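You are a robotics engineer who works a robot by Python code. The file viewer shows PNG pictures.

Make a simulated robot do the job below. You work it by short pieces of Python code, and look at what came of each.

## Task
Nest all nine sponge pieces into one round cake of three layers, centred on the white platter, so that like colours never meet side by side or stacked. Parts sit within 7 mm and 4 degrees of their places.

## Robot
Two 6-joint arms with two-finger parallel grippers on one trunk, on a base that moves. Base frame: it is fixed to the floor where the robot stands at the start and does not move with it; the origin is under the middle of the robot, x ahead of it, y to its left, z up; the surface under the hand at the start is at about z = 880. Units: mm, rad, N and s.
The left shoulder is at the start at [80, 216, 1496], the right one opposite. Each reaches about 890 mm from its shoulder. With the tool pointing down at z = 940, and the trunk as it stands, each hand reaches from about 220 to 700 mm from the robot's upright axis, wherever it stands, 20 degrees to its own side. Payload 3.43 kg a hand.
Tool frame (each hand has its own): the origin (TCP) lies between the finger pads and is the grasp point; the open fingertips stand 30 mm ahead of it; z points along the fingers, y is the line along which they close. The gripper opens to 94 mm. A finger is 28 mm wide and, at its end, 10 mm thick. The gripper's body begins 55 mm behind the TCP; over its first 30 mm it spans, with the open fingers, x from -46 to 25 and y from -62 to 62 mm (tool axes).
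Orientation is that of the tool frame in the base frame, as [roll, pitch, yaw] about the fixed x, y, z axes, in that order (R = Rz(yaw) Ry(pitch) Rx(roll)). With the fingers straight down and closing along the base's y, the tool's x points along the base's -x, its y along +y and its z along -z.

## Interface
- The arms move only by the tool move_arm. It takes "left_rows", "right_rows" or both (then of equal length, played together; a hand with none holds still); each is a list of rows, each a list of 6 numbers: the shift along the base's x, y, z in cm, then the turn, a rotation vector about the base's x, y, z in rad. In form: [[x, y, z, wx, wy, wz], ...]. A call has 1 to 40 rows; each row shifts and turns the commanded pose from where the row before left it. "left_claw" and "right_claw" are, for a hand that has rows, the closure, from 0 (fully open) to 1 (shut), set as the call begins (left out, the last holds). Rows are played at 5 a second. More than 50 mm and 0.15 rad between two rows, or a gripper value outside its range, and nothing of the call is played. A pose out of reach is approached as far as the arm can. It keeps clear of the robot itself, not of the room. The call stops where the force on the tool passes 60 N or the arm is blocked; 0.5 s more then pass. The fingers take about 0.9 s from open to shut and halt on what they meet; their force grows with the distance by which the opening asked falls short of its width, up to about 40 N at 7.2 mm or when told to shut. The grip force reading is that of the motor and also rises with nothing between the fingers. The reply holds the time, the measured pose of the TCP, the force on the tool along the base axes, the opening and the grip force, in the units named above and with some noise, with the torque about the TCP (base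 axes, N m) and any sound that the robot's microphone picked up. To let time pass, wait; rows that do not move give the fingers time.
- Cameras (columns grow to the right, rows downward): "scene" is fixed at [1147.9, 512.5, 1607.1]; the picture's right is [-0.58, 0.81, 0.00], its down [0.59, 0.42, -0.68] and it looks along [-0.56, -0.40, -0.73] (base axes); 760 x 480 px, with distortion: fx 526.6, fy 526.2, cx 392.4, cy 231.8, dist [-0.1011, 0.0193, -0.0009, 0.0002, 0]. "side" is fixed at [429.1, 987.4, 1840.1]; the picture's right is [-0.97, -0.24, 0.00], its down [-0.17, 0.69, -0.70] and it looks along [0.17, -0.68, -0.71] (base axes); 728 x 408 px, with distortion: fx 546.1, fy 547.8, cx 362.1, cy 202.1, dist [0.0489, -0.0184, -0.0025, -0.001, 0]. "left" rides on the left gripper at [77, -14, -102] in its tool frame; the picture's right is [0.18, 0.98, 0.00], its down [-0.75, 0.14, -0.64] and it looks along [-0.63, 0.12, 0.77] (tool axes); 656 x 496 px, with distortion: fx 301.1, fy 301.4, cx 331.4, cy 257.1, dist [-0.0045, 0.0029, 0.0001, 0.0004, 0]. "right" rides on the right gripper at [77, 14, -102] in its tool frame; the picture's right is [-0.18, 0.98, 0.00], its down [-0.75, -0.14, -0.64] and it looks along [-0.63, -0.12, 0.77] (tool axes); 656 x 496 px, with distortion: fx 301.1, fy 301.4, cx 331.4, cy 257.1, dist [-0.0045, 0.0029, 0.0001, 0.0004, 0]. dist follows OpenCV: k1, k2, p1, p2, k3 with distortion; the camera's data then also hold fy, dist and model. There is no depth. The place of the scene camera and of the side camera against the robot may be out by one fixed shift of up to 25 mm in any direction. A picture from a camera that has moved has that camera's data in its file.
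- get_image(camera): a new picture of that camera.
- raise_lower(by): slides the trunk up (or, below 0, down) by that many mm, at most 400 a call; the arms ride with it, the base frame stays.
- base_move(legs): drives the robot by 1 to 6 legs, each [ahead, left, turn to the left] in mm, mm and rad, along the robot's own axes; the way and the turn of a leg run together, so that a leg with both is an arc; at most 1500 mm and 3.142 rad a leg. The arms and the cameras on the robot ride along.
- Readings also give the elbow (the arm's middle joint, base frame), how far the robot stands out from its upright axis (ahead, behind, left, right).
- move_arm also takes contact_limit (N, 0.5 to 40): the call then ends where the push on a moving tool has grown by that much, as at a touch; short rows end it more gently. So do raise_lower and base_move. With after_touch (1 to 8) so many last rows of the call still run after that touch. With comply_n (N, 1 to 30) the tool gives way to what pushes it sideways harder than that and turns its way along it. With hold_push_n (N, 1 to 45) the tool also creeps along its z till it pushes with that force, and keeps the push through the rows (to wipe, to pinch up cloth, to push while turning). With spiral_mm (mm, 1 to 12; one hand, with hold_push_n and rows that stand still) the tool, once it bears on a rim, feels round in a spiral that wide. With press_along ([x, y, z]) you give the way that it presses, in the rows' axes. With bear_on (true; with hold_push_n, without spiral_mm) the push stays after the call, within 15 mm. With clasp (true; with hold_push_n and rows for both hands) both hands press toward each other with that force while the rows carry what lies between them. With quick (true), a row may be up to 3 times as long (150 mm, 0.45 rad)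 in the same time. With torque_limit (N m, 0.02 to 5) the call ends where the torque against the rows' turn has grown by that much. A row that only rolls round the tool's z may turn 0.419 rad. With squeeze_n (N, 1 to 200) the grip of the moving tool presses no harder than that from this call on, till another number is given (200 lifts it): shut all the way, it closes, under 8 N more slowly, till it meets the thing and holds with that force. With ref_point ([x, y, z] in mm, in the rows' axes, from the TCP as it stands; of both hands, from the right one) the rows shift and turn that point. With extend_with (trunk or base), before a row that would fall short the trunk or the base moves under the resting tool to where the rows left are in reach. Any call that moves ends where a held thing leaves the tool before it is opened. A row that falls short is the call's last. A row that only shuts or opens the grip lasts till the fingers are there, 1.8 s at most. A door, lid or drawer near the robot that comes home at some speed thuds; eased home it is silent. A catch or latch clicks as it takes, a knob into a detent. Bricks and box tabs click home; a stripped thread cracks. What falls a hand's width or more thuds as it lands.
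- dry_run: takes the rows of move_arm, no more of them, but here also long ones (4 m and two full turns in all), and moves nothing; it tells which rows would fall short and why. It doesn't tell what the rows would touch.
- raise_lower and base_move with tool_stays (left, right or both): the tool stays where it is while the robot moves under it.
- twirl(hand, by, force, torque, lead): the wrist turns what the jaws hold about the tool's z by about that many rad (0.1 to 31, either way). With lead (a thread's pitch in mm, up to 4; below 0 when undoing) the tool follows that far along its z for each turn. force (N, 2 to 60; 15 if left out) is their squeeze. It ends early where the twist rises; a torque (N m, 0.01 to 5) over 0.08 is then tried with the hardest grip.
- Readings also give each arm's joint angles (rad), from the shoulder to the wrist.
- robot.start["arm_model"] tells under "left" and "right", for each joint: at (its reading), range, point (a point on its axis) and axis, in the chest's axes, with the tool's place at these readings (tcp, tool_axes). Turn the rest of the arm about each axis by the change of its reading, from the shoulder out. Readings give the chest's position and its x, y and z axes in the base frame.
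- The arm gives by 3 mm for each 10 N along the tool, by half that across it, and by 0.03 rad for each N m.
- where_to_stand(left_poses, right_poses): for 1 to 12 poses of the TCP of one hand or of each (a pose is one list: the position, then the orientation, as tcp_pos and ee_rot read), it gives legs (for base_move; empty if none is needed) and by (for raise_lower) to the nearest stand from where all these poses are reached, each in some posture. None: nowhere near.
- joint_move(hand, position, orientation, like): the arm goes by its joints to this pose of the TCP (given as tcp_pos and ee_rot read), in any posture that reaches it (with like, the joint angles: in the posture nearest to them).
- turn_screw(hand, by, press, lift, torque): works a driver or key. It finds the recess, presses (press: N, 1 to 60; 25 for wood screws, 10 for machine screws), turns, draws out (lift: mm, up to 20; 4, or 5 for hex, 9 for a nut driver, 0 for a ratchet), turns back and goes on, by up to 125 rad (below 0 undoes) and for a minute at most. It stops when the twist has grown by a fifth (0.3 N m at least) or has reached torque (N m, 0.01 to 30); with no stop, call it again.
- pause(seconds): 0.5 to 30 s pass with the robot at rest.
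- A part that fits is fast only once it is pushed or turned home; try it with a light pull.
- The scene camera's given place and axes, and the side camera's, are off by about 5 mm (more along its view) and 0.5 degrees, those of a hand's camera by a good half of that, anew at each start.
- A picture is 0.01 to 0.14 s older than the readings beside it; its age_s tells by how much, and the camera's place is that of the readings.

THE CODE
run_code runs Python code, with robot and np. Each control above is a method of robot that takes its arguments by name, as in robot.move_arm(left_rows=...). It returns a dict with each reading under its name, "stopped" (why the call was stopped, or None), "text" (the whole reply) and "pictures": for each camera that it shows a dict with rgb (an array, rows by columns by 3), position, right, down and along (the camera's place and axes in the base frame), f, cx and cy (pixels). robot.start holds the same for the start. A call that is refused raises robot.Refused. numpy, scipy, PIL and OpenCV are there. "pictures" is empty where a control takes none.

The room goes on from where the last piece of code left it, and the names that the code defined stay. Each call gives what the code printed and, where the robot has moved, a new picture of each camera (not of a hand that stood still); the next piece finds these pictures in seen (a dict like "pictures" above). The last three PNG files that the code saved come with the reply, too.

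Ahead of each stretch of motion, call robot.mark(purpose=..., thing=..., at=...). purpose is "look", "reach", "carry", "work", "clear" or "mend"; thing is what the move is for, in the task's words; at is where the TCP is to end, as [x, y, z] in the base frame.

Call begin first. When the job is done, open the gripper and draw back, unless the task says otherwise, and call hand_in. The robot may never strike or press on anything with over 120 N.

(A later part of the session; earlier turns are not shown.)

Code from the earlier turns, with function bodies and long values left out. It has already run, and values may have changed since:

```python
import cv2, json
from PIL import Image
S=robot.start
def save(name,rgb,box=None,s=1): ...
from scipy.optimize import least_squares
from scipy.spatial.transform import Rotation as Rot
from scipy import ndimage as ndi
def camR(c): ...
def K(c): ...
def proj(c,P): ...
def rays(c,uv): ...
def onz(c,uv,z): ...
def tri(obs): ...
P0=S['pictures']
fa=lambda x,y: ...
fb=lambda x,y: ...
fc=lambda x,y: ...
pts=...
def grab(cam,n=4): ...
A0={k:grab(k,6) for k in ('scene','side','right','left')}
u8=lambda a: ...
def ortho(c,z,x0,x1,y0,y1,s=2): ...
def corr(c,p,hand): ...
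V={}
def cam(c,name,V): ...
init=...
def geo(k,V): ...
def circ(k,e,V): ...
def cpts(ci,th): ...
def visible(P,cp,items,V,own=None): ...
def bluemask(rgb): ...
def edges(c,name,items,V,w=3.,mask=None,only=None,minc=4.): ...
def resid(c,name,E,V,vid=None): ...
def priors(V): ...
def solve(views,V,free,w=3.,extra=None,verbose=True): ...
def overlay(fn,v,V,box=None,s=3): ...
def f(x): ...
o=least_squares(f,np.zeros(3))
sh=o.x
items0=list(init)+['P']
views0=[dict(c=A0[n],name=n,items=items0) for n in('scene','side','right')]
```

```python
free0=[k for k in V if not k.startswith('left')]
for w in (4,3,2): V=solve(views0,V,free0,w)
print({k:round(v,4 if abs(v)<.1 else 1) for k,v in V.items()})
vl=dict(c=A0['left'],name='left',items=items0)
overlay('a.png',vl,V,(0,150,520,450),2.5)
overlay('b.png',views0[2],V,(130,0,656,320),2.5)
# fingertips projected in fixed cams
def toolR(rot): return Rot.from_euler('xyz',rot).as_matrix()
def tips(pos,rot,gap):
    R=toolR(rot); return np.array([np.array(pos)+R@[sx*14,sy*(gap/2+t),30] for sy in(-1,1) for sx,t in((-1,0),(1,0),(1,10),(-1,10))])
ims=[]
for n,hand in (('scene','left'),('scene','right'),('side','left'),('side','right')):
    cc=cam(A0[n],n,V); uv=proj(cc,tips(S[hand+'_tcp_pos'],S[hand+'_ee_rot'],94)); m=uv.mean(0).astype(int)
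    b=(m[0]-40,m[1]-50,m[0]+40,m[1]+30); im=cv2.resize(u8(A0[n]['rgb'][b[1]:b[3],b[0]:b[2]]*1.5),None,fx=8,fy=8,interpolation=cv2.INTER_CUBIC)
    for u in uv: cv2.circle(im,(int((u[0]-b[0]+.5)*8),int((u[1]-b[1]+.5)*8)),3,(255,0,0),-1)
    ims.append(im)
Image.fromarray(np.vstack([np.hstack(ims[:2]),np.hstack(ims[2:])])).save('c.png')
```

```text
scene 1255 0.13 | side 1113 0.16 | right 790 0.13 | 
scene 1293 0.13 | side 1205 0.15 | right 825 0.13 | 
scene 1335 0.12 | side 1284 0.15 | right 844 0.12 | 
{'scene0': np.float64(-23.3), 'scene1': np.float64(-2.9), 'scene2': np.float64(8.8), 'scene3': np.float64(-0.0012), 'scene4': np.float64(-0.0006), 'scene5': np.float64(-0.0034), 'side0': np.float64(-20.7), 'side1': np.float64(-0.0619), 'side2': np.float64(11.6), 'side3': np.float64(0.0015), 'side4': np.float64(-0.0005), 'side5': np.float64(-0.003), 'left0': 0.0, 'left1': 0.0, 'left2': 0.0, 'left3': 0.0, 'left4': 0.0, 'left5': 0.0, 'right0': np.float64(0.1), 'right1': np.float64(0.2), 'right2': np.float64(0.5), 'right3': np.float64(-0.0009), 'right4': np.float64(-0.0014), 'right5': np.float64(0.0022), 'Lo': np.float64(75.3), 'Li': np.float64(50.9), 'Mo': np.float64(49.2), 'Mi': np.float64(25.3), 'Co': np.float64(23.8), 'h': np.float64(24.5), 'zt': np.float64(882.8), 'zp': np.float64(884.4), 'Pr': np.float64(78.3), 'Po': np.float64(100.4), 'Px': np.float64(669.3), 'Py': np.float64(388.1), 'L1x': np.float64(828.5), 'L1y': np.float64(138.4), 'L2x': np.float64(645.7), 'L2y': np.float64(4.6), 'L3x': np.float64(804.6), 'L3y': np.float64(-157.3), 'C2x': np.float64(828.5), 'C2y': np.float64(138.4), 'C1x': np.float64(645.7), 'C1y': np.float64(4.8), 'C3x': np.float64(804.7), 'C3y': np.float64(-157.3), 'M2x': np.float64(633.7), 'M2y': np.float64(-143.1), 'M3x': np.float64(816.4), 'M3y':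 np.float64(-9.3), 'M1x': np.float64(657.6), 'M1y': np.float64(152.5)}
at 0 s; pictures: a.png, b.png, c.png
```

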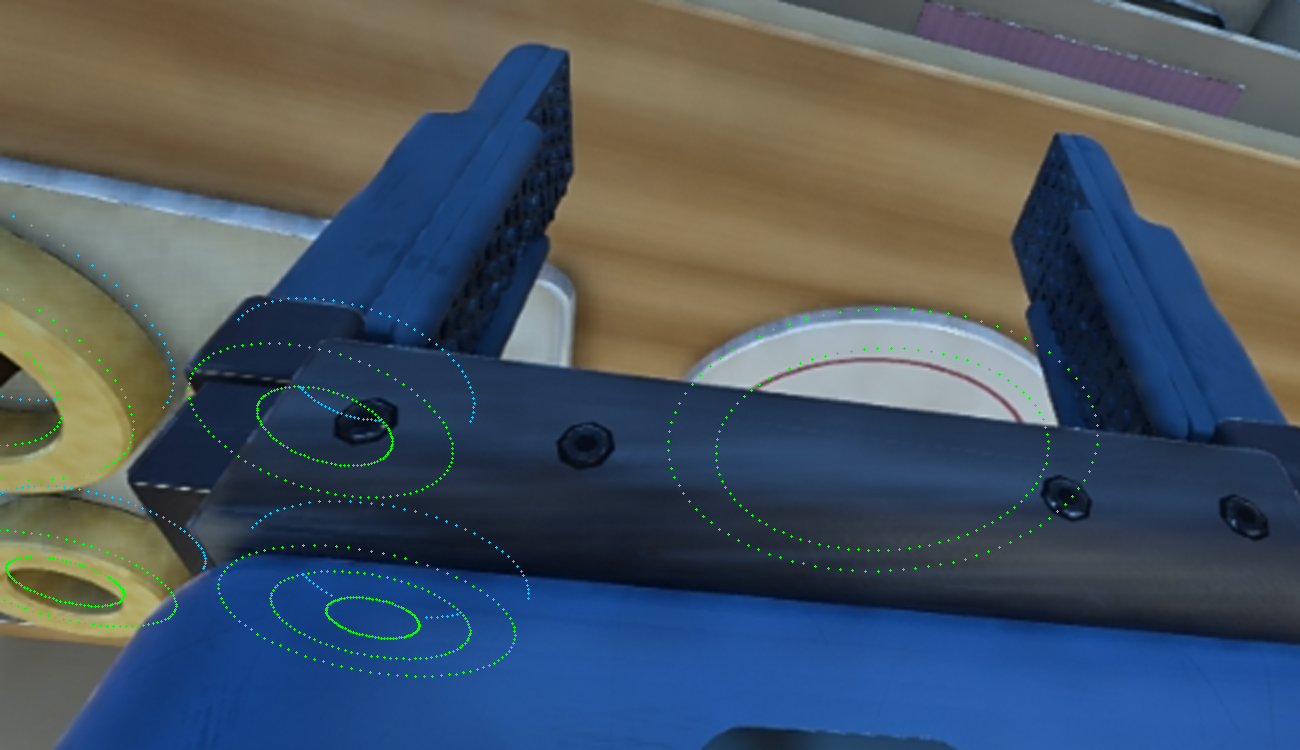

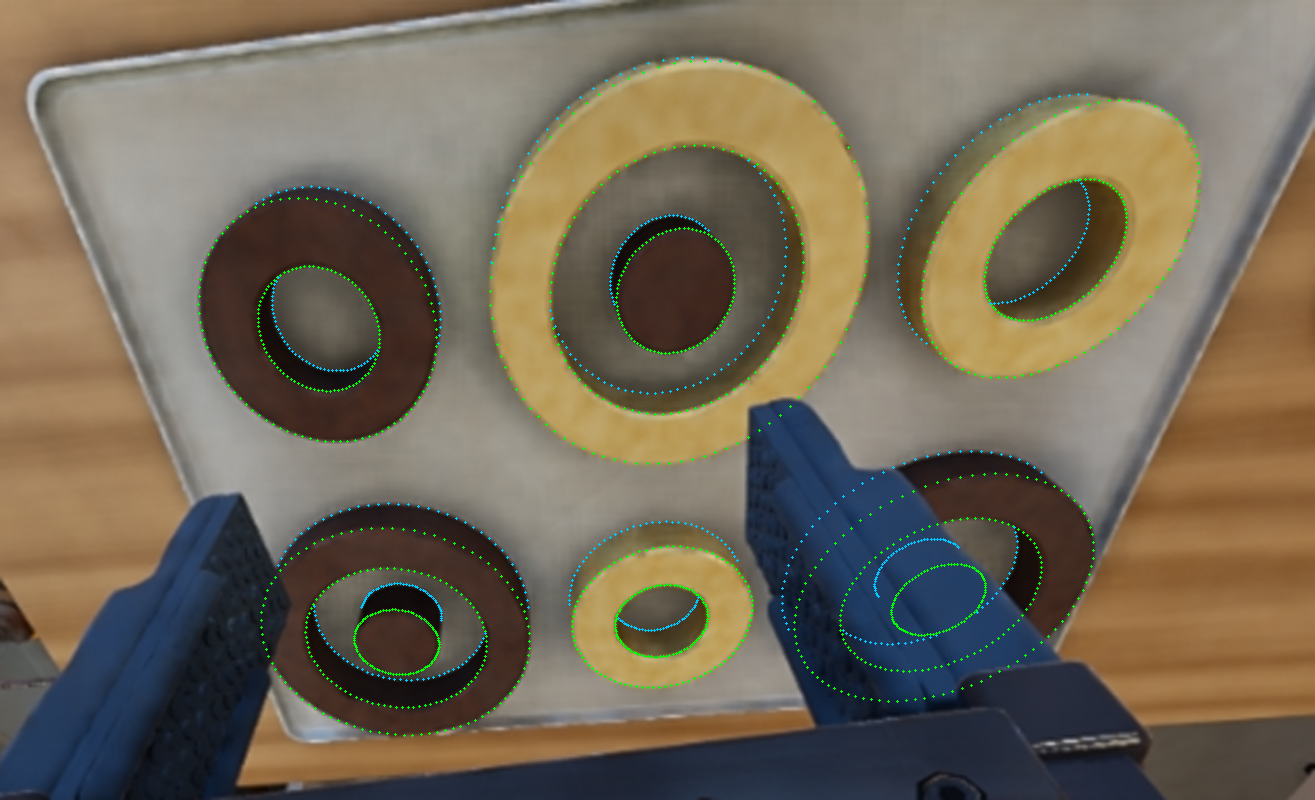

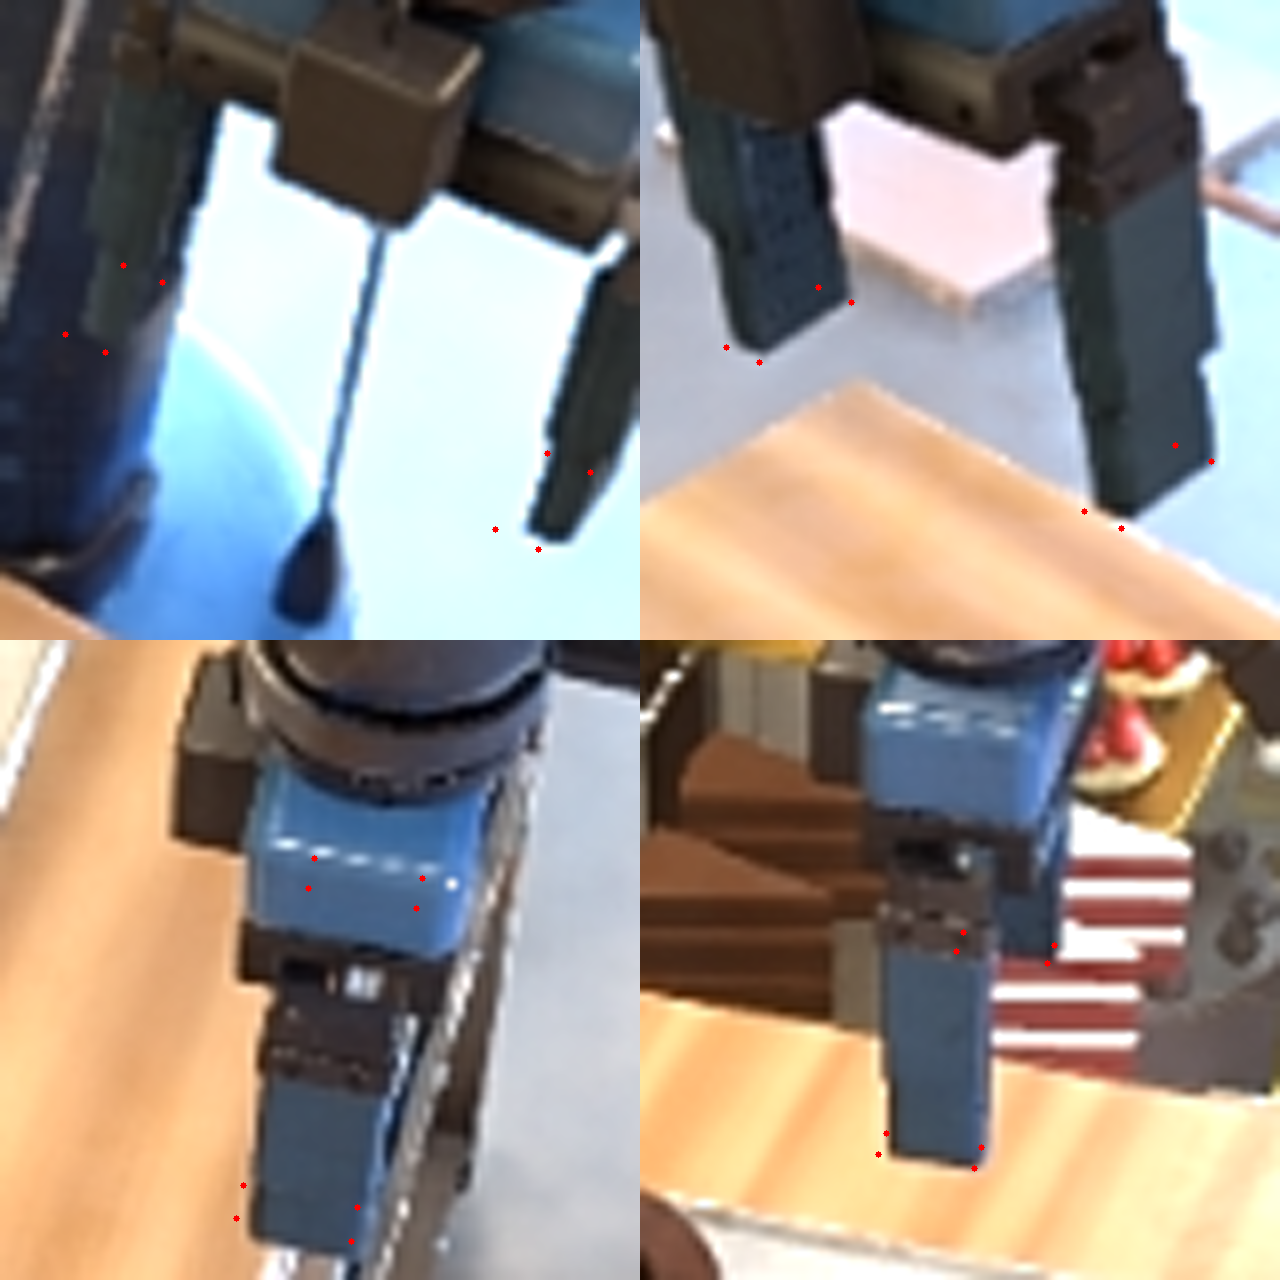

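```python
cs=cam(A0['scene'],'scene',V); cd=cam(A0['side'],'side',V)
print('chair feet scene',onz(cs,[(575,249),(677,306)],0).round())
print('chair feet left cam',onz(A0['left'],[(493,72),(590,104)],0).round())
print('chair seat',onz(cs,[(614,178),(730,228),(662,122)],450).round())
print('chair back top z850',onz(cs,[(640,60),(682,16)],850).round(),onz(cs,[(640,60),(682,16)],950).round())
print('bag',onz(cs,[(425,158),(445,148)],0).round(),'chair2',onz(cs,[(375,151)],0).round())
print('counter foot left cam',onz(A0['left'],[(440,90),(200,27)],0).round(), 'top edge',onz(A0['left'],[(656,243),(0,88)],880).round())
print('case',onz(cd,[(470,98),(467,119)],880).round(),onz(cd,[(472,90),(478,60),(495,5)],0).round())
def grid(im,x0,x1,y0,y1,s):
    im=im.copy()
    for x in range(int(np.ceil(x0/100))*100,x1,100): cv2.line(im,(0,int((x1-x)*s)),(im.shape[1],int((x1-x)*s)),(0,255,0) if x else (255,0,0),1); cv2.putText(im,str(x),(2,int((x1-x)*s)),0,.45,(255,255,0))
    for y in range(int(np.ceil(y0/100))*100,y1,100): cv2.line(im,(int((y1-y)*s),0),(int((y1-y)*s),im.shape[0]),(0,255,0) if y else (255,0,0),1); cv2.putText(im,str(y),(int((y1-y)*s),12),0,.45,(255,255,0))
    return im
Image.fromarray(grid(ortho(cd,200,-500,600,-600,600,.8),-500,600,-600,600,.8)).save('a.png')
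Image.fromarray(grid(ortho(cs,0,-900,500,-700,1100,.6),-900,500,-700,1100,.6)).save('b.png')
D=[np.pi,0,np.pi]
poses=[[828,138,925]+D,[805,-157,925]+D,[646,5,975]+D,[634,-143,975]+D,[658,152,975]+D,[669,388,920]+D,[669,388,1020]+D]
print(robot.where_to_stand(right_poses=poses)['text'])
print(robot.where_to_stand(left_poses=poses)['text'])
```

```text
chair feet scene [[-470.  298.    0.]
 [-424.  739.    0.]]
chair feet left cam [[ 443.  836.    0.]
 [ 468. 1202.    0.]]
chair seat [[-415.  345.  450.]
 [-404.  740.  450.]
 [-863.  392.  450.]]
chair back top z850 [[-475.  287.  850.]
 [-897.  316.  850.]] [[-266.  316.  950.]
 [-633.  342.  950.]]
bag [[-608. -532.    0.]
 [-732. -494.    0.]] chair2 [[-511. -763.    0.]]
counter foot left cam [[521. 693.   0.]
 [496. -61.   0.]] top edge [[487. 631. 880.]
 [458. 105. 880.]]
case [[ 416. -452.  880.]
 [ 413. -344.  880.]] [[  419. -1839.     0.]
 [  414. -2179.     0.]
 [  363. -2951.     0.]]
legs: [[150.0, 225.0, 0.0], [0.0, 0.0, 0.524]]
by: 0.0
legs: [[150.0, -75.0, 0.0], [0.0, 0.0, -0.524]]
by: 0.0
at 0 s; pictures: scene, side, a.png, b.png
```

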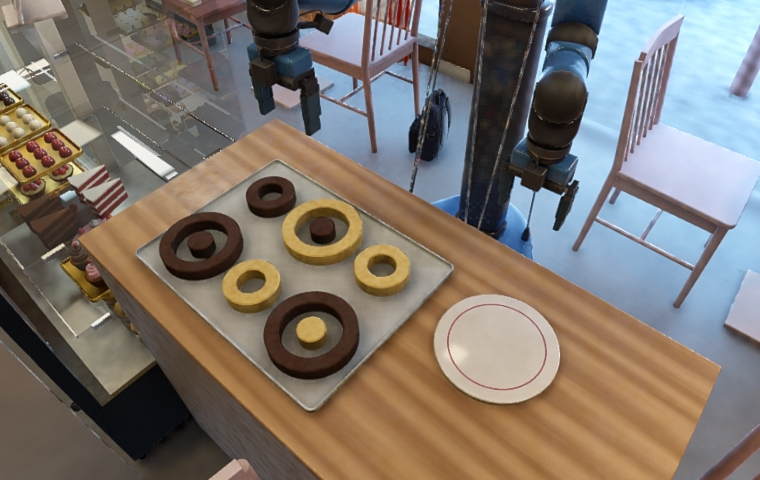

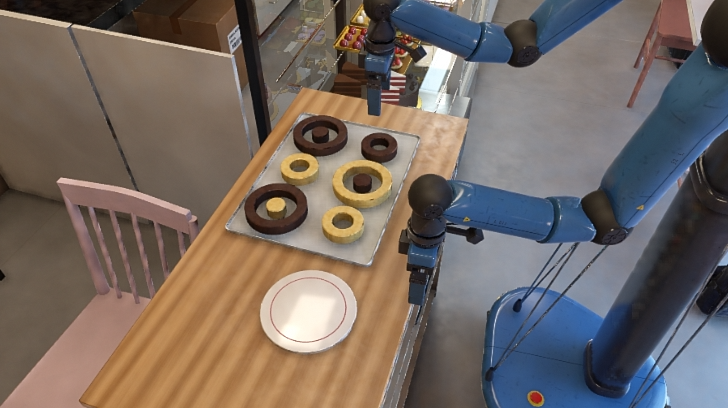

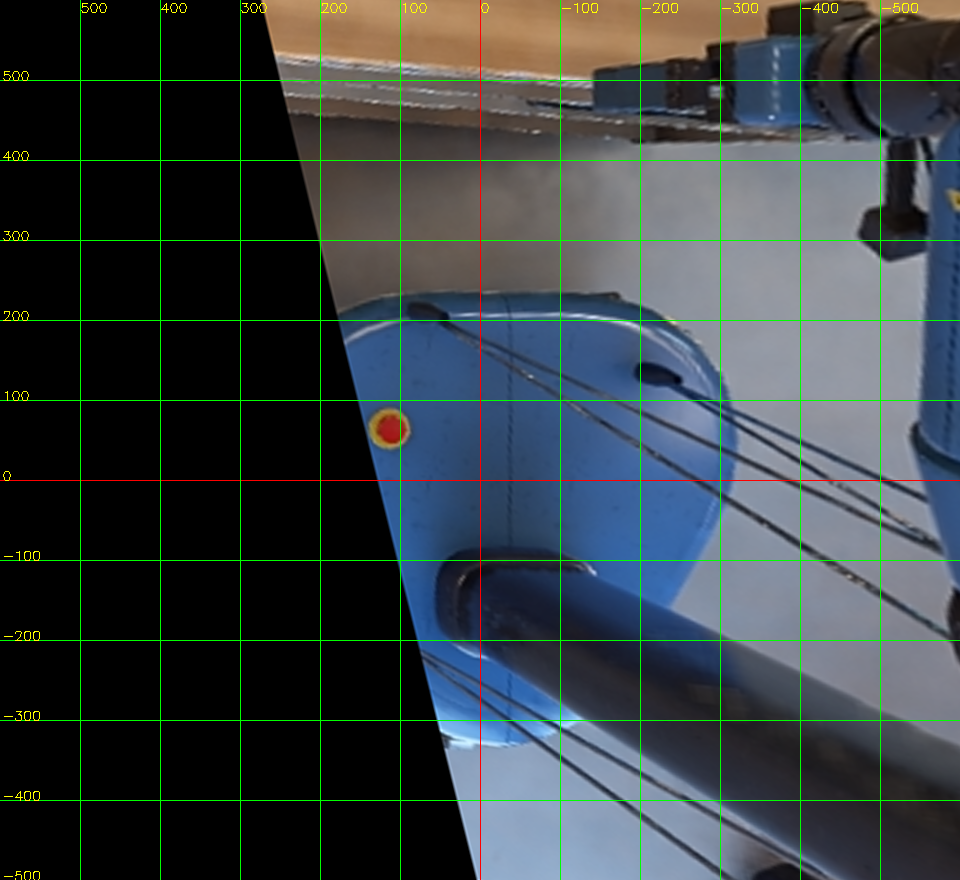

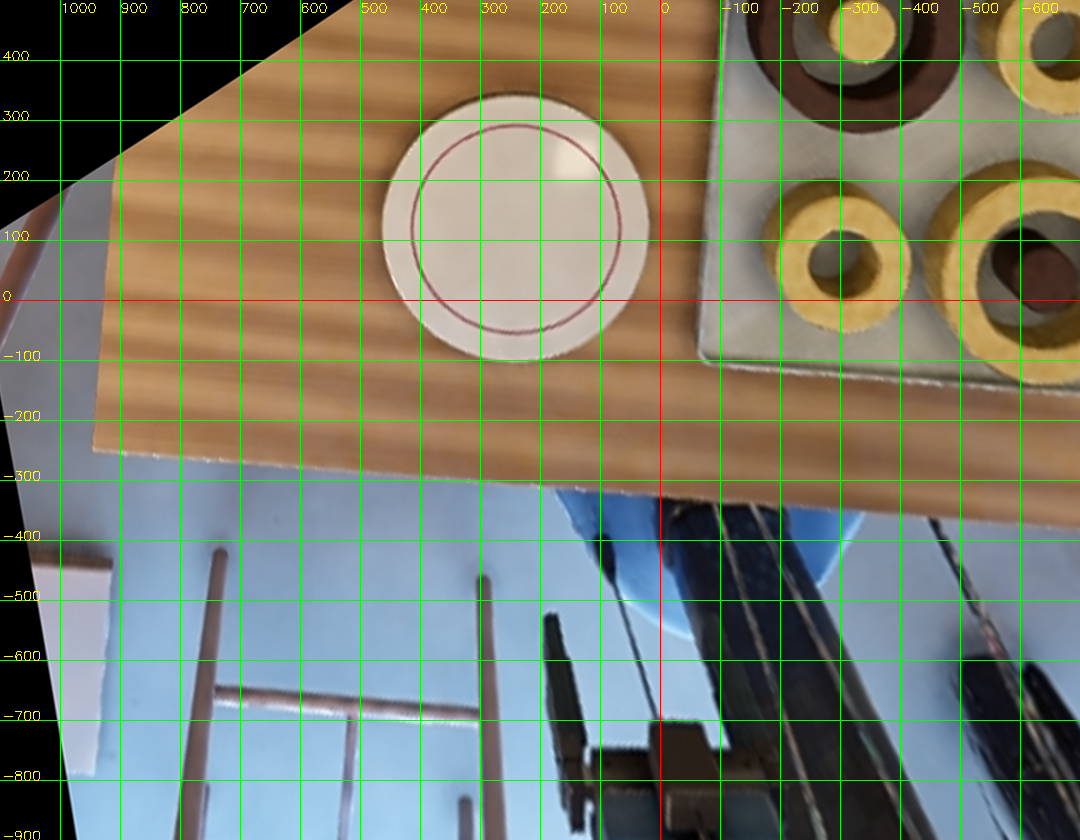

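```python
ims=[]
for hand in ('right','left'):
    cc=A0[hand]; uvs=proj(cc,tips(S[hand+'_tcp_pos'],S[hand+'_ee_rot'],94.1)); print(uvs.round(1))
    for uv in (uvs[:4],uvs[4:]):
        m=uv.mean(0).astype(int); b=(m[0]-40,m[1]-40,m[0]+40,m[1]+60); print(b)
        im=cv2.resize(u8(255*(A0[hand]['rgb'][b[1]:b[3],b[0]:b[2]]/255)**.7),None,fx=8,fy=8,interpolation=cv2.INTER_CUBIC)
        for u in uv: cv2.circle(im,(int((u[0]-b[0]+.5)*8),int((u[1]-b[1]+.5)*8)),3,(255,0,0),-1)
        ims.append(im)
Image.fromarray(np.hstack(ims[:2])).save('a.png');Image.fromarray(np.hstack(ims[2:])).save('b.png')
print('tray corners',[tri([(cs,fa(*a)),(cd,fb(*b))])[0].round() for a,b in (((470,58),(878,143)),((50,340),(407,54)),((1000,380),(680,660)),((570,808),(103,513)))])
```

```text
[[251.6 244.4]
 [231.5 199.7]
 [212.4 203. ]
 [234.4 247. ]
 [426.9 217.6]
 [427.8 165.7]
 [450.6 161.8]
 [447.  214.5]]
(np.int64(192), np.int64(183), np.int64(272), np.int64(283))
(np.int64(398), np.int64(149), np.int64(478), np.int64(249))
[[233.7 216.1]
 [232.5 164. ]
 [209.7 160. ]
 [213.6 212.9]
 [409.5 243.5]
 [429.4 198.6]
 [448.7 202. ]
 [426.8 246.2]]
(np.int64(182), np.int64(148), np.int64(262), np.int64(248))
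(np.int64(388), np.int64(182), np.int64(468), np.int64(282))
tray corners [array([ 536., -224.,  890.]), array([ 889., -249.,  889.]), array([570., 247., 884.]), array([926., 219., 886.])]
at 0 s; pictures: a.png, b.png
```

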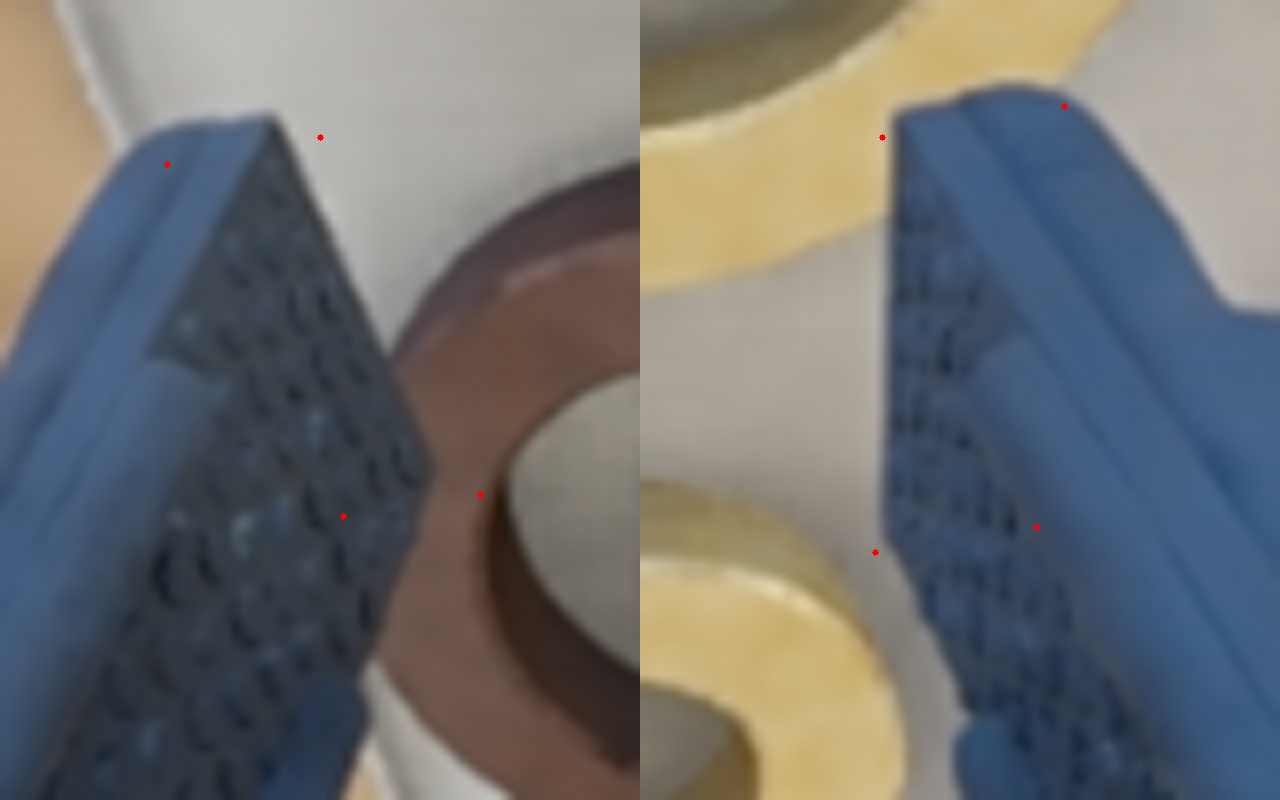

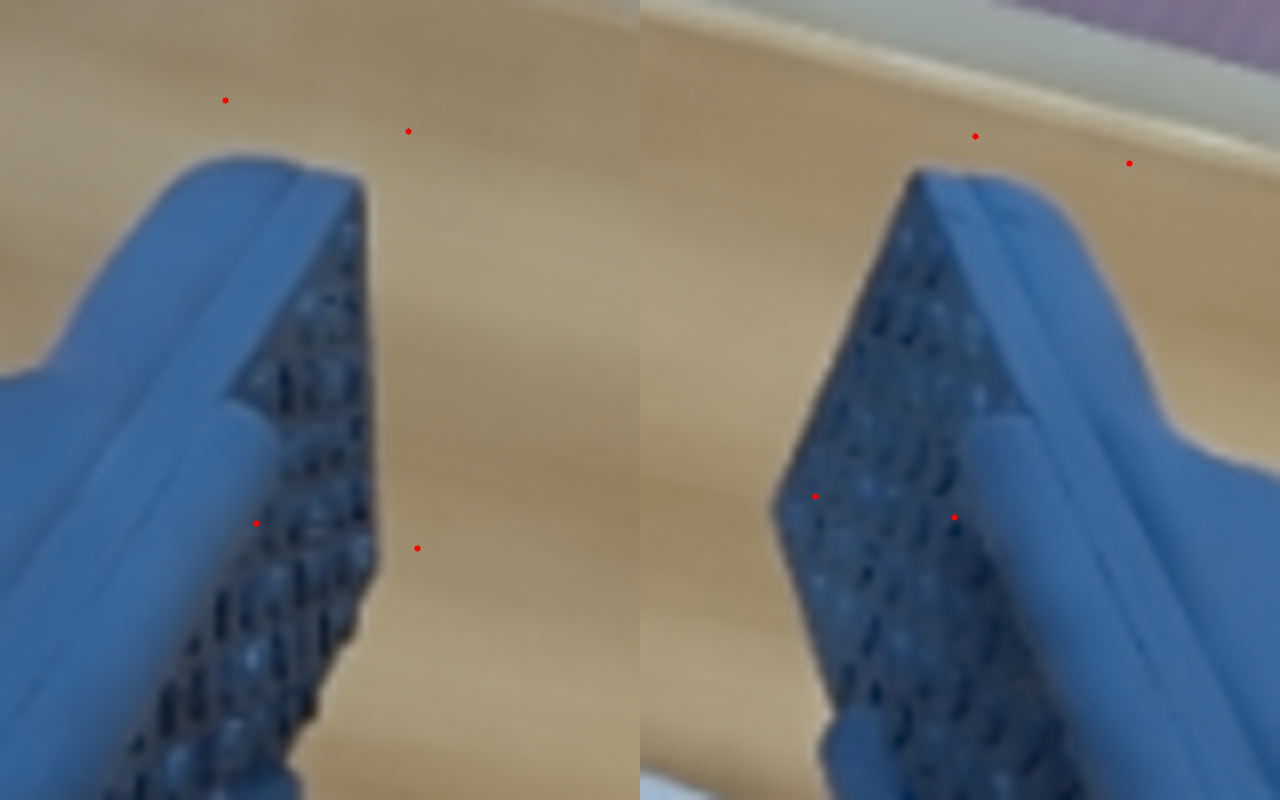

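```python
def mount(hand):
    s=1 if hand=='right' else -1
    R=np.array([[-s*.184,.9829,0],[-.7534,-s*.1412,-.6421],[-.6312,-s*.118,.7666]]);u,_,vt=np.linalg.svd(R);R=u@vt
    c=dict(A0[hand]);c['position']=np.array([76.8,s*14.2,-101.6]);c['right'],c['down'],c['along']=R;return c
MT={h:mount(h) for h in('left','right')}
padpx={'right':np.array([(225.6,196.9),(246,241),(429.1,162.25),(428,215.4)]),'left':np.array([(226.9,169.75),(228.75,218.75),(422.25,202.5),(403.9,245.25)])}
V['padw']=14.;V['padz']=30.
def extra(W):
    r=[(W['padw']-14)/.5,(W['padz']-30)/.5]
    P=np.array([(W['padw'],-47.05,W['padz']),(-W['padw'],-47.05,W['padz']),(W['padw'],47.05,W['padz']),(-W['padw'],47.05,W['padz'])])
    for h in MT: r+=list((proj(cam(MT[h],h,W),P)-padpx[h]).ravel()/.4)
    return np.array(r)
ml=np.ones((496,656),np.uint8)
cv2.fillPoly(ml,[np.array([(0,200),(105,250),(45,335),(62,385),(0,440)]),np.array([(240,250),(400,250),(412,314),(240,291)])],0)
vl['mask']=ml.astype(bool)
# left mount from the pads first
def f(x):
    W=dict(V);W.update({f'left{i}':x[i] for i in range(6)});return np.r_[extra(W),priors(W)]
x=least_squares(f,np.zeros(6),x_scale=[1,1,1,.003,.003,.003]).x;V.update({f'left{i}':x[i] for i in range(6)});print(x)
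views0=views0[:3]
free0=list(V)
V=solve(views0,V,free0,2.5,extra)
views0=views0+[vl]
views0[2]['id']='r0';vl['id']='l0'
for i in range(6): V[f'r0_{i}']=0.;V[f'l0_{i}']=0.
free0=list(V)
for w in (3,2): V=solve(views0,V,free0,w,extra)
def show(V,keys=None): print({k:round(float(V[k]),4 if abs(V[k])<.1 else 1) for k in (keys or V) if '_' not in k})
show(V);print(extra(V).round(1))
overlay('a.png',vl,V,(0,150,520,450),2.5)
th=.35;base=np.array([120,185]);Sh=base+Rot.from_euler('z',th).apply([79.6,-215.7,0])[:2];print(Sh)
for k,off in (('L1',62),('L2',62),('L3',62),('M1',35),('M2',35),('M3',35),('C1',0),('C2',0),('C3',0),('P',0),('P',62)):
    d=np.hypot(V[k+'x']-Sh[0],V[k+'y']-off-Sh[1]);print(k,round(d),round(np.hypot(d,1451-205-921)))
```

```text
[ 3.73723389e+00 -1.90006936e+00 -8.50513540e-01  3.25515128e-03
 -1.50739156e-04 -1.74209878e-03]
scene 1314 0.12 | side 1242 0.15 | right 838 0.12 | 
scene 1296 0.13 | side 1207 0.15 | right 825 0.12 | left 66 1.14 | 
scene 1341 0.12 | side 1279 0.15 | right 851 0.12 | left 62 0.8 | 
{'scene0': -21.5, 'scene1': -0.3, 'scene2': 5.5, 'scene3': -0.001, 'scene4': 0.0019, 'scene5': -0.0005, 'side0': -20.7, 'side1': 0.2, 'side2': 8.3, 'side3': 0.0016, 'side4': 0.0019, 'side5': -0.0001, 'left0': 3.5, 'left1': -1.0, 'left2': -0.5, 'left3': -0.0014, 'left4': -0.0008, 'left5': -0.0036, 'right0': 1.0, 'right1': 0.3, 'right2': 5.6, 'right3': -0.0004, 'right4': -0.0036, 'right5': 0.0055, 'Lo': 75.3, 'Li': 50.9, 'Mo': 49.2, 'Mi': 25.3, 'Co': 23.8, 'h': 24.4, 'zt': 879.0, 'zp': 880.7, 'Pr': 78.3, 'Po': 100.4, 'Px': 671.4, 'Py': 389.1, 'L1x': 831.6, 'L1y': 139.8, 'L2x': 649.2, 'L2y': 5.3, 'L3x': 808.9, 'L3y': -156.1, 'C2x': 831.6, 'C2y': 139.9, 'C1x': 649.2, 'C1y': 5.5, 'C3x': 808.9, 'C3y': -156.0, 'M2x': 637.8, 'M2y': -142.5, 'M3x': 820.1, 'M3y':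 -7.9, 'M1x': 660.6, 'M1y': 153.2, 'padw': 13.5, 'padz': 29.8}
[-1.  -0.4 -0.  -0.3  0.1  0.7 -0.1 -0.1  0.2 -0.2  0.3 -0.5  0.2  1.8
  0.2  0.5 -0.8 -1.8]
[268.73712501   9.67197131]
L1 567 653
L2 386 505
L3 586 670
M1 407 521
M2 414 526
M3 554 642
C1 381 500
C2 578 663
C3 565 652
P 553 642
P 513 607
at 0 s; pictures: a.png
```

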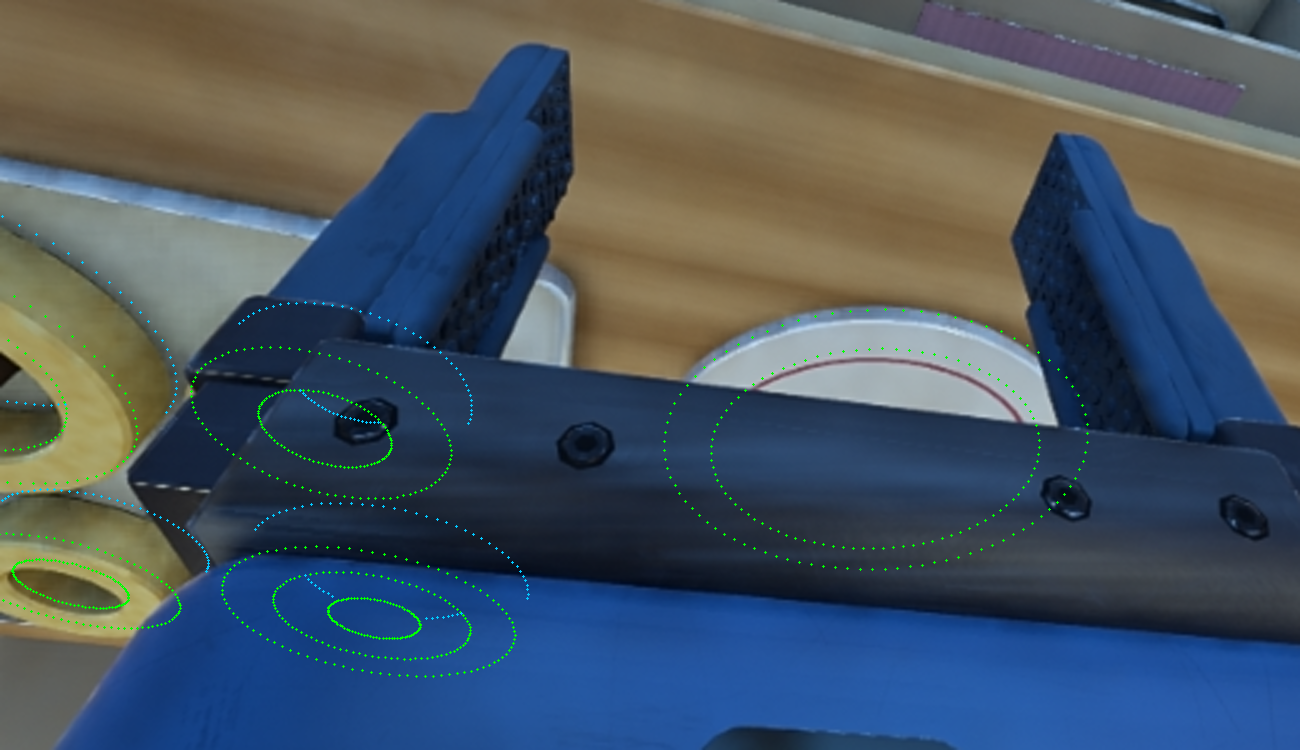

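```python
robot.mark(purpose='reach',thing='large brown sponge ring (bottom layer)',at=[831,78,915])
r=robot.base_move(legs=[[151,162,0.35]])
print(r['text'])
if not r['stopped']:
    A1=grab('right',4)
    r=robot.raise_lower(by=-50)
    print(r['text'])
last=r
```

```text
time: 2.6
left_tcp_pos: [437.7, 643.8, 998.5]
left_ee_rot: [-3.139, -0.001, -2.796]
left_wrist_force: [-0.5, 0.1, 0.1]
left_moment: [-0.06, 0.0, -0.01]
left_finger_gap: 94.1
left_finger_force: 0.0
left_joint angles: [0.278, 0.108, 0.0, 1.784, 0.0, -1.892, -0.278]
left_elbow: [184.5, 461.2, 1138.6]
right_tcp_pos: [728.9, 339.2, 1132.1]
right_ee_rot: [-3.14, -0.002, -2.795]
right_wrist_force: [-0.8, -0.2, 0.4]
right_moment: [-0.04, 0.0, 0.01]
right_finger_gap: 94.2
right_finger_force: 0.0
right_joint angles: [-0.274, 0.696, 0.0, 1.299, 0.0, -1.995, 0.274]
right_elbow: [479.7, 163.0, 1245.2]
trunk travel left (down, up): [-827.0, 13.0]
robot x, y, heading: [118.7, 185.1, 0.35]
stands out: [674.0, 372.0, 386.0, 324.0]
chest position: [119.3, 186.9, 1495.3]
chest axes: [[0.9405, 0.3399, -0.001], [-0.3399, 0.9405, -0.0014], [0.0004, 0.0017, 1.0]]
time: 3.9
left_tcp_pos: [437.3, 642.7, 950.3]
left_ee_rot: [-3.141, 0.0, -2.796]
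left_wrist_force: [0.2, 0.5, 0.5]
left_moment: [-0.05, 0.0, 0.01]
left_finger_gap: 94.1
left_finger_force: 0.0
left_joint angles: [0.279, 0.108, 0.0, 1.784, 0.0, -1.892, -0.279]
left_elbow: [182.1, 459.4, 1089.1]
right_tcp_pos: [726.7, 337.6, 1084.0]
right_ee_rot: [-3.141, 0.0, -2.797]
right_wrist_force: [-0.6, 0.8, -0.3]
right_moment: [-0.03, 0.0, 0.01]
right_finger_gap: 94.2
right_finger_force: 0.0
right_joint angles: [-0.274, 0.696, 0.0, 1.3, 0.0, -1.995, 0.274]
right_elbow: [478.6, 163.2, 1194.8]
trunk travel left (down, up): [-777.0, 63.0]
robot x, y, heading: [118.6, 184.8, 0.35]
stands out: [673.0, 372.0, 385.0, 325.0]
chest position: [120.4, 185.2, 1446.6]
chest axes: [[0.9406, 0.3396, 0.0], [-0.3396, 0.9406, -0.0002], [-0.0001, 0.0002, 1.0]]
at 4 s; pictures: scene, right, left, side
```

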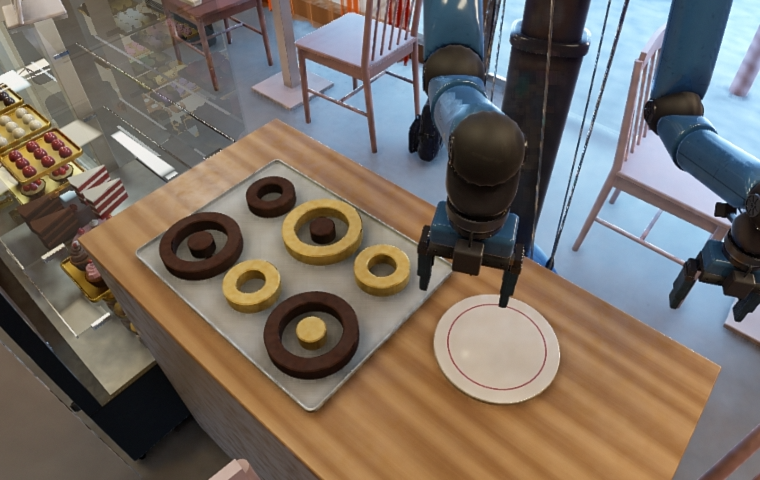

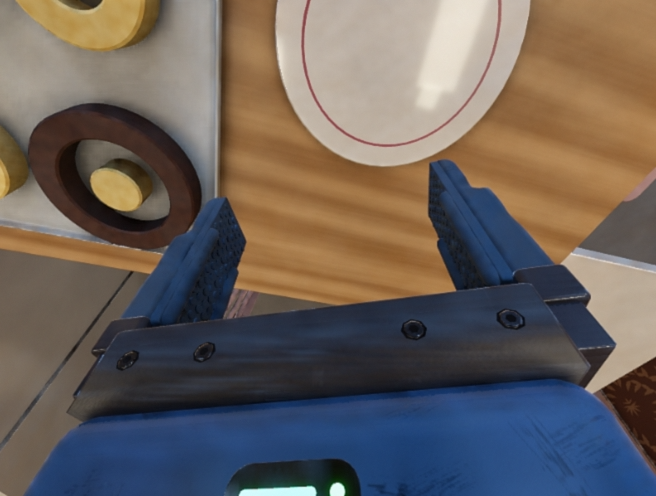

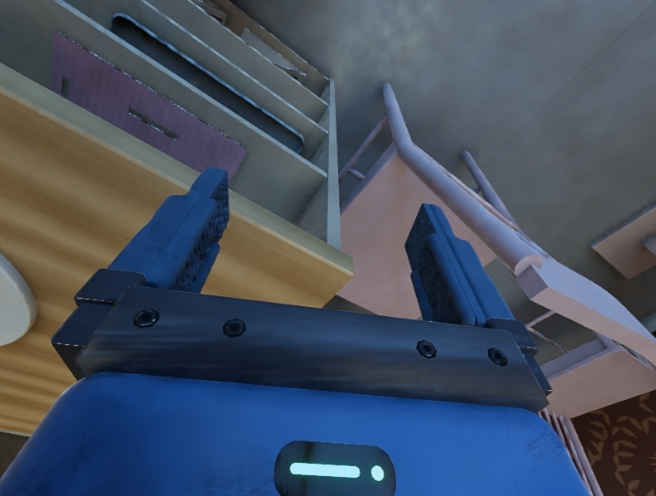

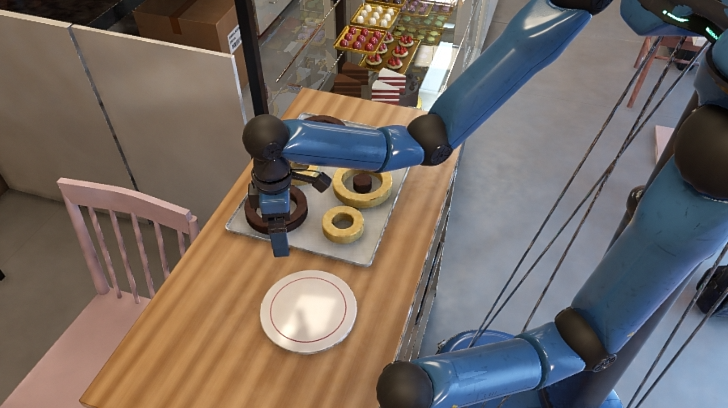

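```python
_edges=edges
def edges(c,name,items,V,w=3.,mask=None,only=None,minc=4.):
    out=[]
    for k,e,T,U,N in _edges(c,name,items,V,w,mask,only,minc):
        if k=='P' and e=='o':
            P=cpts(circ(k,e,V),T); m=((c['position'][:2]-P[:,:2])*np.c_[np.cos(T),np.sin(T)]).sum(1)<0
            T,U,N=T[m],U[m],N[m]
        if len(T)>2: out.append((k,e,T,U,N))
    return out
def handmask(c):
    m=bluemask(c['rgb']).astype(np.uint8)
    cv2.fillPoly(m,[np.array([(0,496),(0,450),(85,345),(100,313),(530,275),(570,258),(625,345),(656,430),(656,496)])],1)
    return m.astype(bool)
nv=[0]
def hview(items,c=None,n=3,only=None):
    c=c or grab('right',n); nv[0]+=1; vid=f'v{nv[0]}'
    for i in range(6): V[f'{vid}_{i}']=0.
    return dict(c=c,name='right',items=list(items),id=vid,mask=handmask(c),only=only)
def tcp_from_cam(c):
    Rt=camR(c).T@camR(MT['right']); return c['position']-Rt@MT['right']['position'],Rt
v1=hview(items0); print(tcp_from_cam(v1['c']), v1['c']['poss'], seen['right']['position'])
views=views0[:3]+[v1]
free=[k for k in V if not k.startswith('l0')]
for w in (5,3,2): V=solve(views,V,free,w,extra)
show(V);print([round(V[f'{a}_{i}'],4) for a in('r0','v1') for i in range(6)]);print(extra(V).round(1))
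overlay('a.png',v1,V,(0,0,656,300),2.2)
```

```text
(array([ 727.58890755,  337.87125665, 1083.61663725]), array([[-9.40612497e-01, -3.39482030e-01,  2.87627855e-04],
       [-3.39482129e-01,  9.40612404e-01, -4.35775032e-04],
       [-1.22608535e-04, -5.07539957e-04, -9.99999864e-01]])) [array([ 650.5,  325.2, 1185.2]), array([ 650.5,  325.2, 1185.2]), array([ 650.5,  325.2, 1185.2])] [ 650.5  325.2 1185.2]
scene 1101 0.13 | side 847 0.14 | right 730 0.13 | right 331 0.16 | 
scene 1232 0.12 | side 1141 0.14 | right 820 0.12 | right 396 0.13 | 
scene 1276 0.12 | side 1218 0.14 | right 847 0.12 | right 408 0.14 | 
{'scene0': -24.4, 'scene1': -7.0, 'scene2': 2.2, 'scene3': -0.0013, 'scene4': -0.0004, 'scene5': -0.0021, 'side0': -17.8, 'side1': -9.2, 'side2': 3.7, 'side3': 0.0021, 'side4': 0.0011, 'side5': -0.0023, 'left0': 3.5, 'left1': -1.2, 'left2': -0.6, 'left3': -0.0001, 'left4': -0.0012, 'left5': -0.0022, 'right0': 1.1, 'right1': 0.2, 'right2': 5.6, 'right3': -0.0001, 'right4': -0.0028, 'right5': 0.0038, 'Lo': 74.7, 'Li': 50.4, 'Mo': 48.8, 'Mi': 25.1, 'Co': 23.7, 'h': 24.1, 'zt': 882.3, 'zp': 884.4, 'Pr': 77.7, 'Po': 99.2, 'Px': 671.9, 'Py': 384.8, 'L1x': 829.9, 'L1y': 137.4, 'L2x': 648.7, 'L2y': 4.5, 'L3x': 806.6, 'L3y': -155.8, 'C2x': 829.9, 'C2y': 137.3, 'C1x': 648.8, 'C1y': 4.7, 'C3x': 806.7, 'C3y': -155.8, 'M2x': 637.1, 'M2y': -142.0, 'M3x': 818.1, 'M3y': -9.0, 'M1x': 660.4, 'M1y': 151.1, 'padw': 13.5, 'padz': 29.8}
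[np.float64(0.2279), np.float64(-0.1152), np.float64(0.1435), np.float64(0.0003), np.float64(0.0003), np.float64(-0.0005), np.float64(-0.2129), np.float64(0.121), np.float64(-0.1456), np.float64(-0.0004), np.float64(-0.0005), np.float64(-0.0003)]
[-1.  -0.5  0.1 -0.6  0.1  0.4 -0.   0.2  0.   0.   0.2  0.1  0.3  2.2
  0.1  0.  -0.7 -2.2]
at 4 s; pictures: a.png
```

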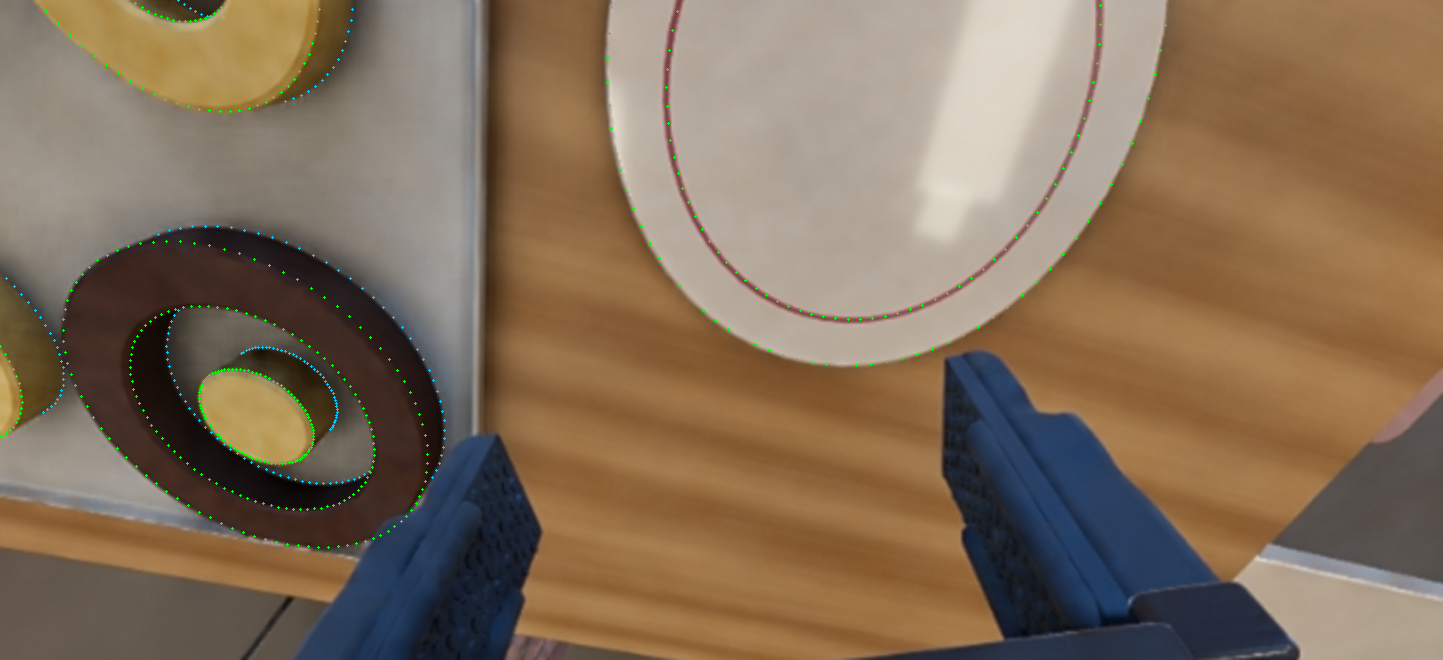

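```python
RD=np.diag([-1.,1,-1])
def pose_now():
    c=robot.get_image(camera='right')['pictures']['right']; return tcp_from_cam(c)
def path_rows(wps,step=42.,rad=35.,rot=None,nmin=2):
    wps=[np.array(w,float) for w in wps]; pts=[wps[0]]
    for a,b,c in zip(wps,wps[1:],wps[2:]):
        la,lc=np.linalg.norm(b-a),np.linalg.norm(c-b)
        p=b+(a-b)/la*min(rad,la*.5); q=b+(c-b)/lc*min(rad,lc*.5)
        pts+=[(1-t)**2*p+2*t*(1-t)*b+t*t*q for t in np.linspace(0,1,12)]
    pts=np.array(pts+[wps[-1]]); s=np.r_[0,np.cumsum(np.linalg.norm(np.diff(pts,axis=0),axis=1))]
    n=nmin
    while True:
        i=np.arange(n); v=np.minimum(np.minimum((i+.6)/2.6,(n-1-i+.6)/2.6),1.)
        if v.sum()*step>=s[-1] and (rot is None or np.linalg.norm(rot)*v.max()/v.sum()<.14): break
        n+=1
    u=np.r_[0,np.cumsum(v)]/v.sum()
    Q=np.c_[[np.interp(u*s[-1],s,pts[:,j]) for j in range(3)]].T
    w=np.zeros(3) if rot is None else np.array(rot)
    return np.c_[np.diff(Q,axis=0)/10,np.diff(u)[:,None]*w].tolist()
claw=lambda gap:float(np.clip(1-gap/94.,0,1))
def brief(r):
    print('t',r['time'],'stop',r['stopped'],'tcp',r['right_tcp_pos'],r['right_ee_rot'],'F',r['right_wrist_force'],'M',r['right_moment'],'gap',r['right_finger_gap'],'grip',r['right_finger_force'],'chest z',r['chest position'][2])
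def go(wps,gap=None,R=None,step=42.,rad=35.,nmin=2,tail=0,**kw):
    p,Rn=pose_now()
    rot=None if R is None else Rot.from_matrix(R@Rn.T).as_rotvec()
    rows=path_rows([p]+list(wps),step,rad,rot,nmin)+[[0]*6]*tail
    if gap is not None: kw['right_claw']=claw(gap)
    r=robot.move_arm(right_rows=rows,**kw); brief(r)
    p,Rn=pose_now(); print('   cam-tcp',p.round(1),'aim',np.round(wps[-1],1),'rot err',Rot.from_matrix(Rn@RD.T).as_rotvec().round(4))
    return r
def goff(t):
    return 0. if t=='C' else (V[t+'o']+np.sqrt(V[t+'i']**2-13.8**2))/2
g=np.array([V['L1x'],V['L1y']-goff('L'),958])
p,Rn=pose_now()
print(robot.dry_run(right_rows=path_rows([p,g+[0,0,40],g,g-[0,0,40]],rot=Rot.from_matrix(RD@Rn.T).as_rotvec()))['text'])
robot.mark(purpose='reach',thing='large brown sponge ring (bottom layer)',at=[g[0],g[1],919])
r=go([g+[0,0,40],g],gap=39,R=RD)
print(r['text'])
v2=hview(items0); views.append(v2)
overlay('a.png',v2,V,(0,0,656,330),2.2)
```

```text
every row is in reach
t 6.5 stop None tcp [829.4, 74.5, 956.6] [3.141, -0.003, -3.138] F [-0.5, -0.6, 0.5] M [-0.01, 0.02, -0.01] gap 39.2 grip 0.0 chest z 1446.6
   cam-tcp [829.6  76.3 955.3] aim [829.9  75.8 958. ] rot err [-0.0009  0.004   0.0044]
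time: 6.5
left_tcp_pos: [437.4, 642.7, 949.8]
left_ee_rot: [-3.141, 0.0, -2.796]
left_wrist_force: [0.3, 0.5, 0.3]
left_moment: [-0.02, 0.0, -0.01]
left_finger_gap: 94.1
left_finger_force: 0.1
left_joint angles: [0.279, 0.106, 0.0, 1.782, 0.0, -1.89, -0.279]
left_elbow: [182.1, 459.4, 1089.1]
right_tcp_pos: [829.4, 74.5, 956.6]
right_ee_rot: [3.141, -0.003, -3.138]
right_wrist_force: [-0.5, -0.6, 0.5]
right_moment: [-0.01, 0.02, -0.01]
right_finger_gap: 39.2
right_finger_force: 0.0
right_joint angles: [0.23, 0.639, 0.0, 0.998, 0.0, -1.641, 0.112]
right_elbow: [510.4, 37.1, 1179.1]
right joints allow a turn about the tool's z of: [2.793, -2.967]
trunk travel left (down, up): [-777.0, 63.0]
robot x, y, heading: [118.6, 184.9, 0.35]
stands out: [679.0, 372.0, 385.0, 398.0]
chest position: [120.7, 185.3, 1446.6]
chest axes: [[0.9406, 0.3396, -0.0003], [-0.3396, 0.9406, -0.0001], [0.0002, 0.0002, 1.0]]
at 6 s; pictures: scene, right, side, a.png
```

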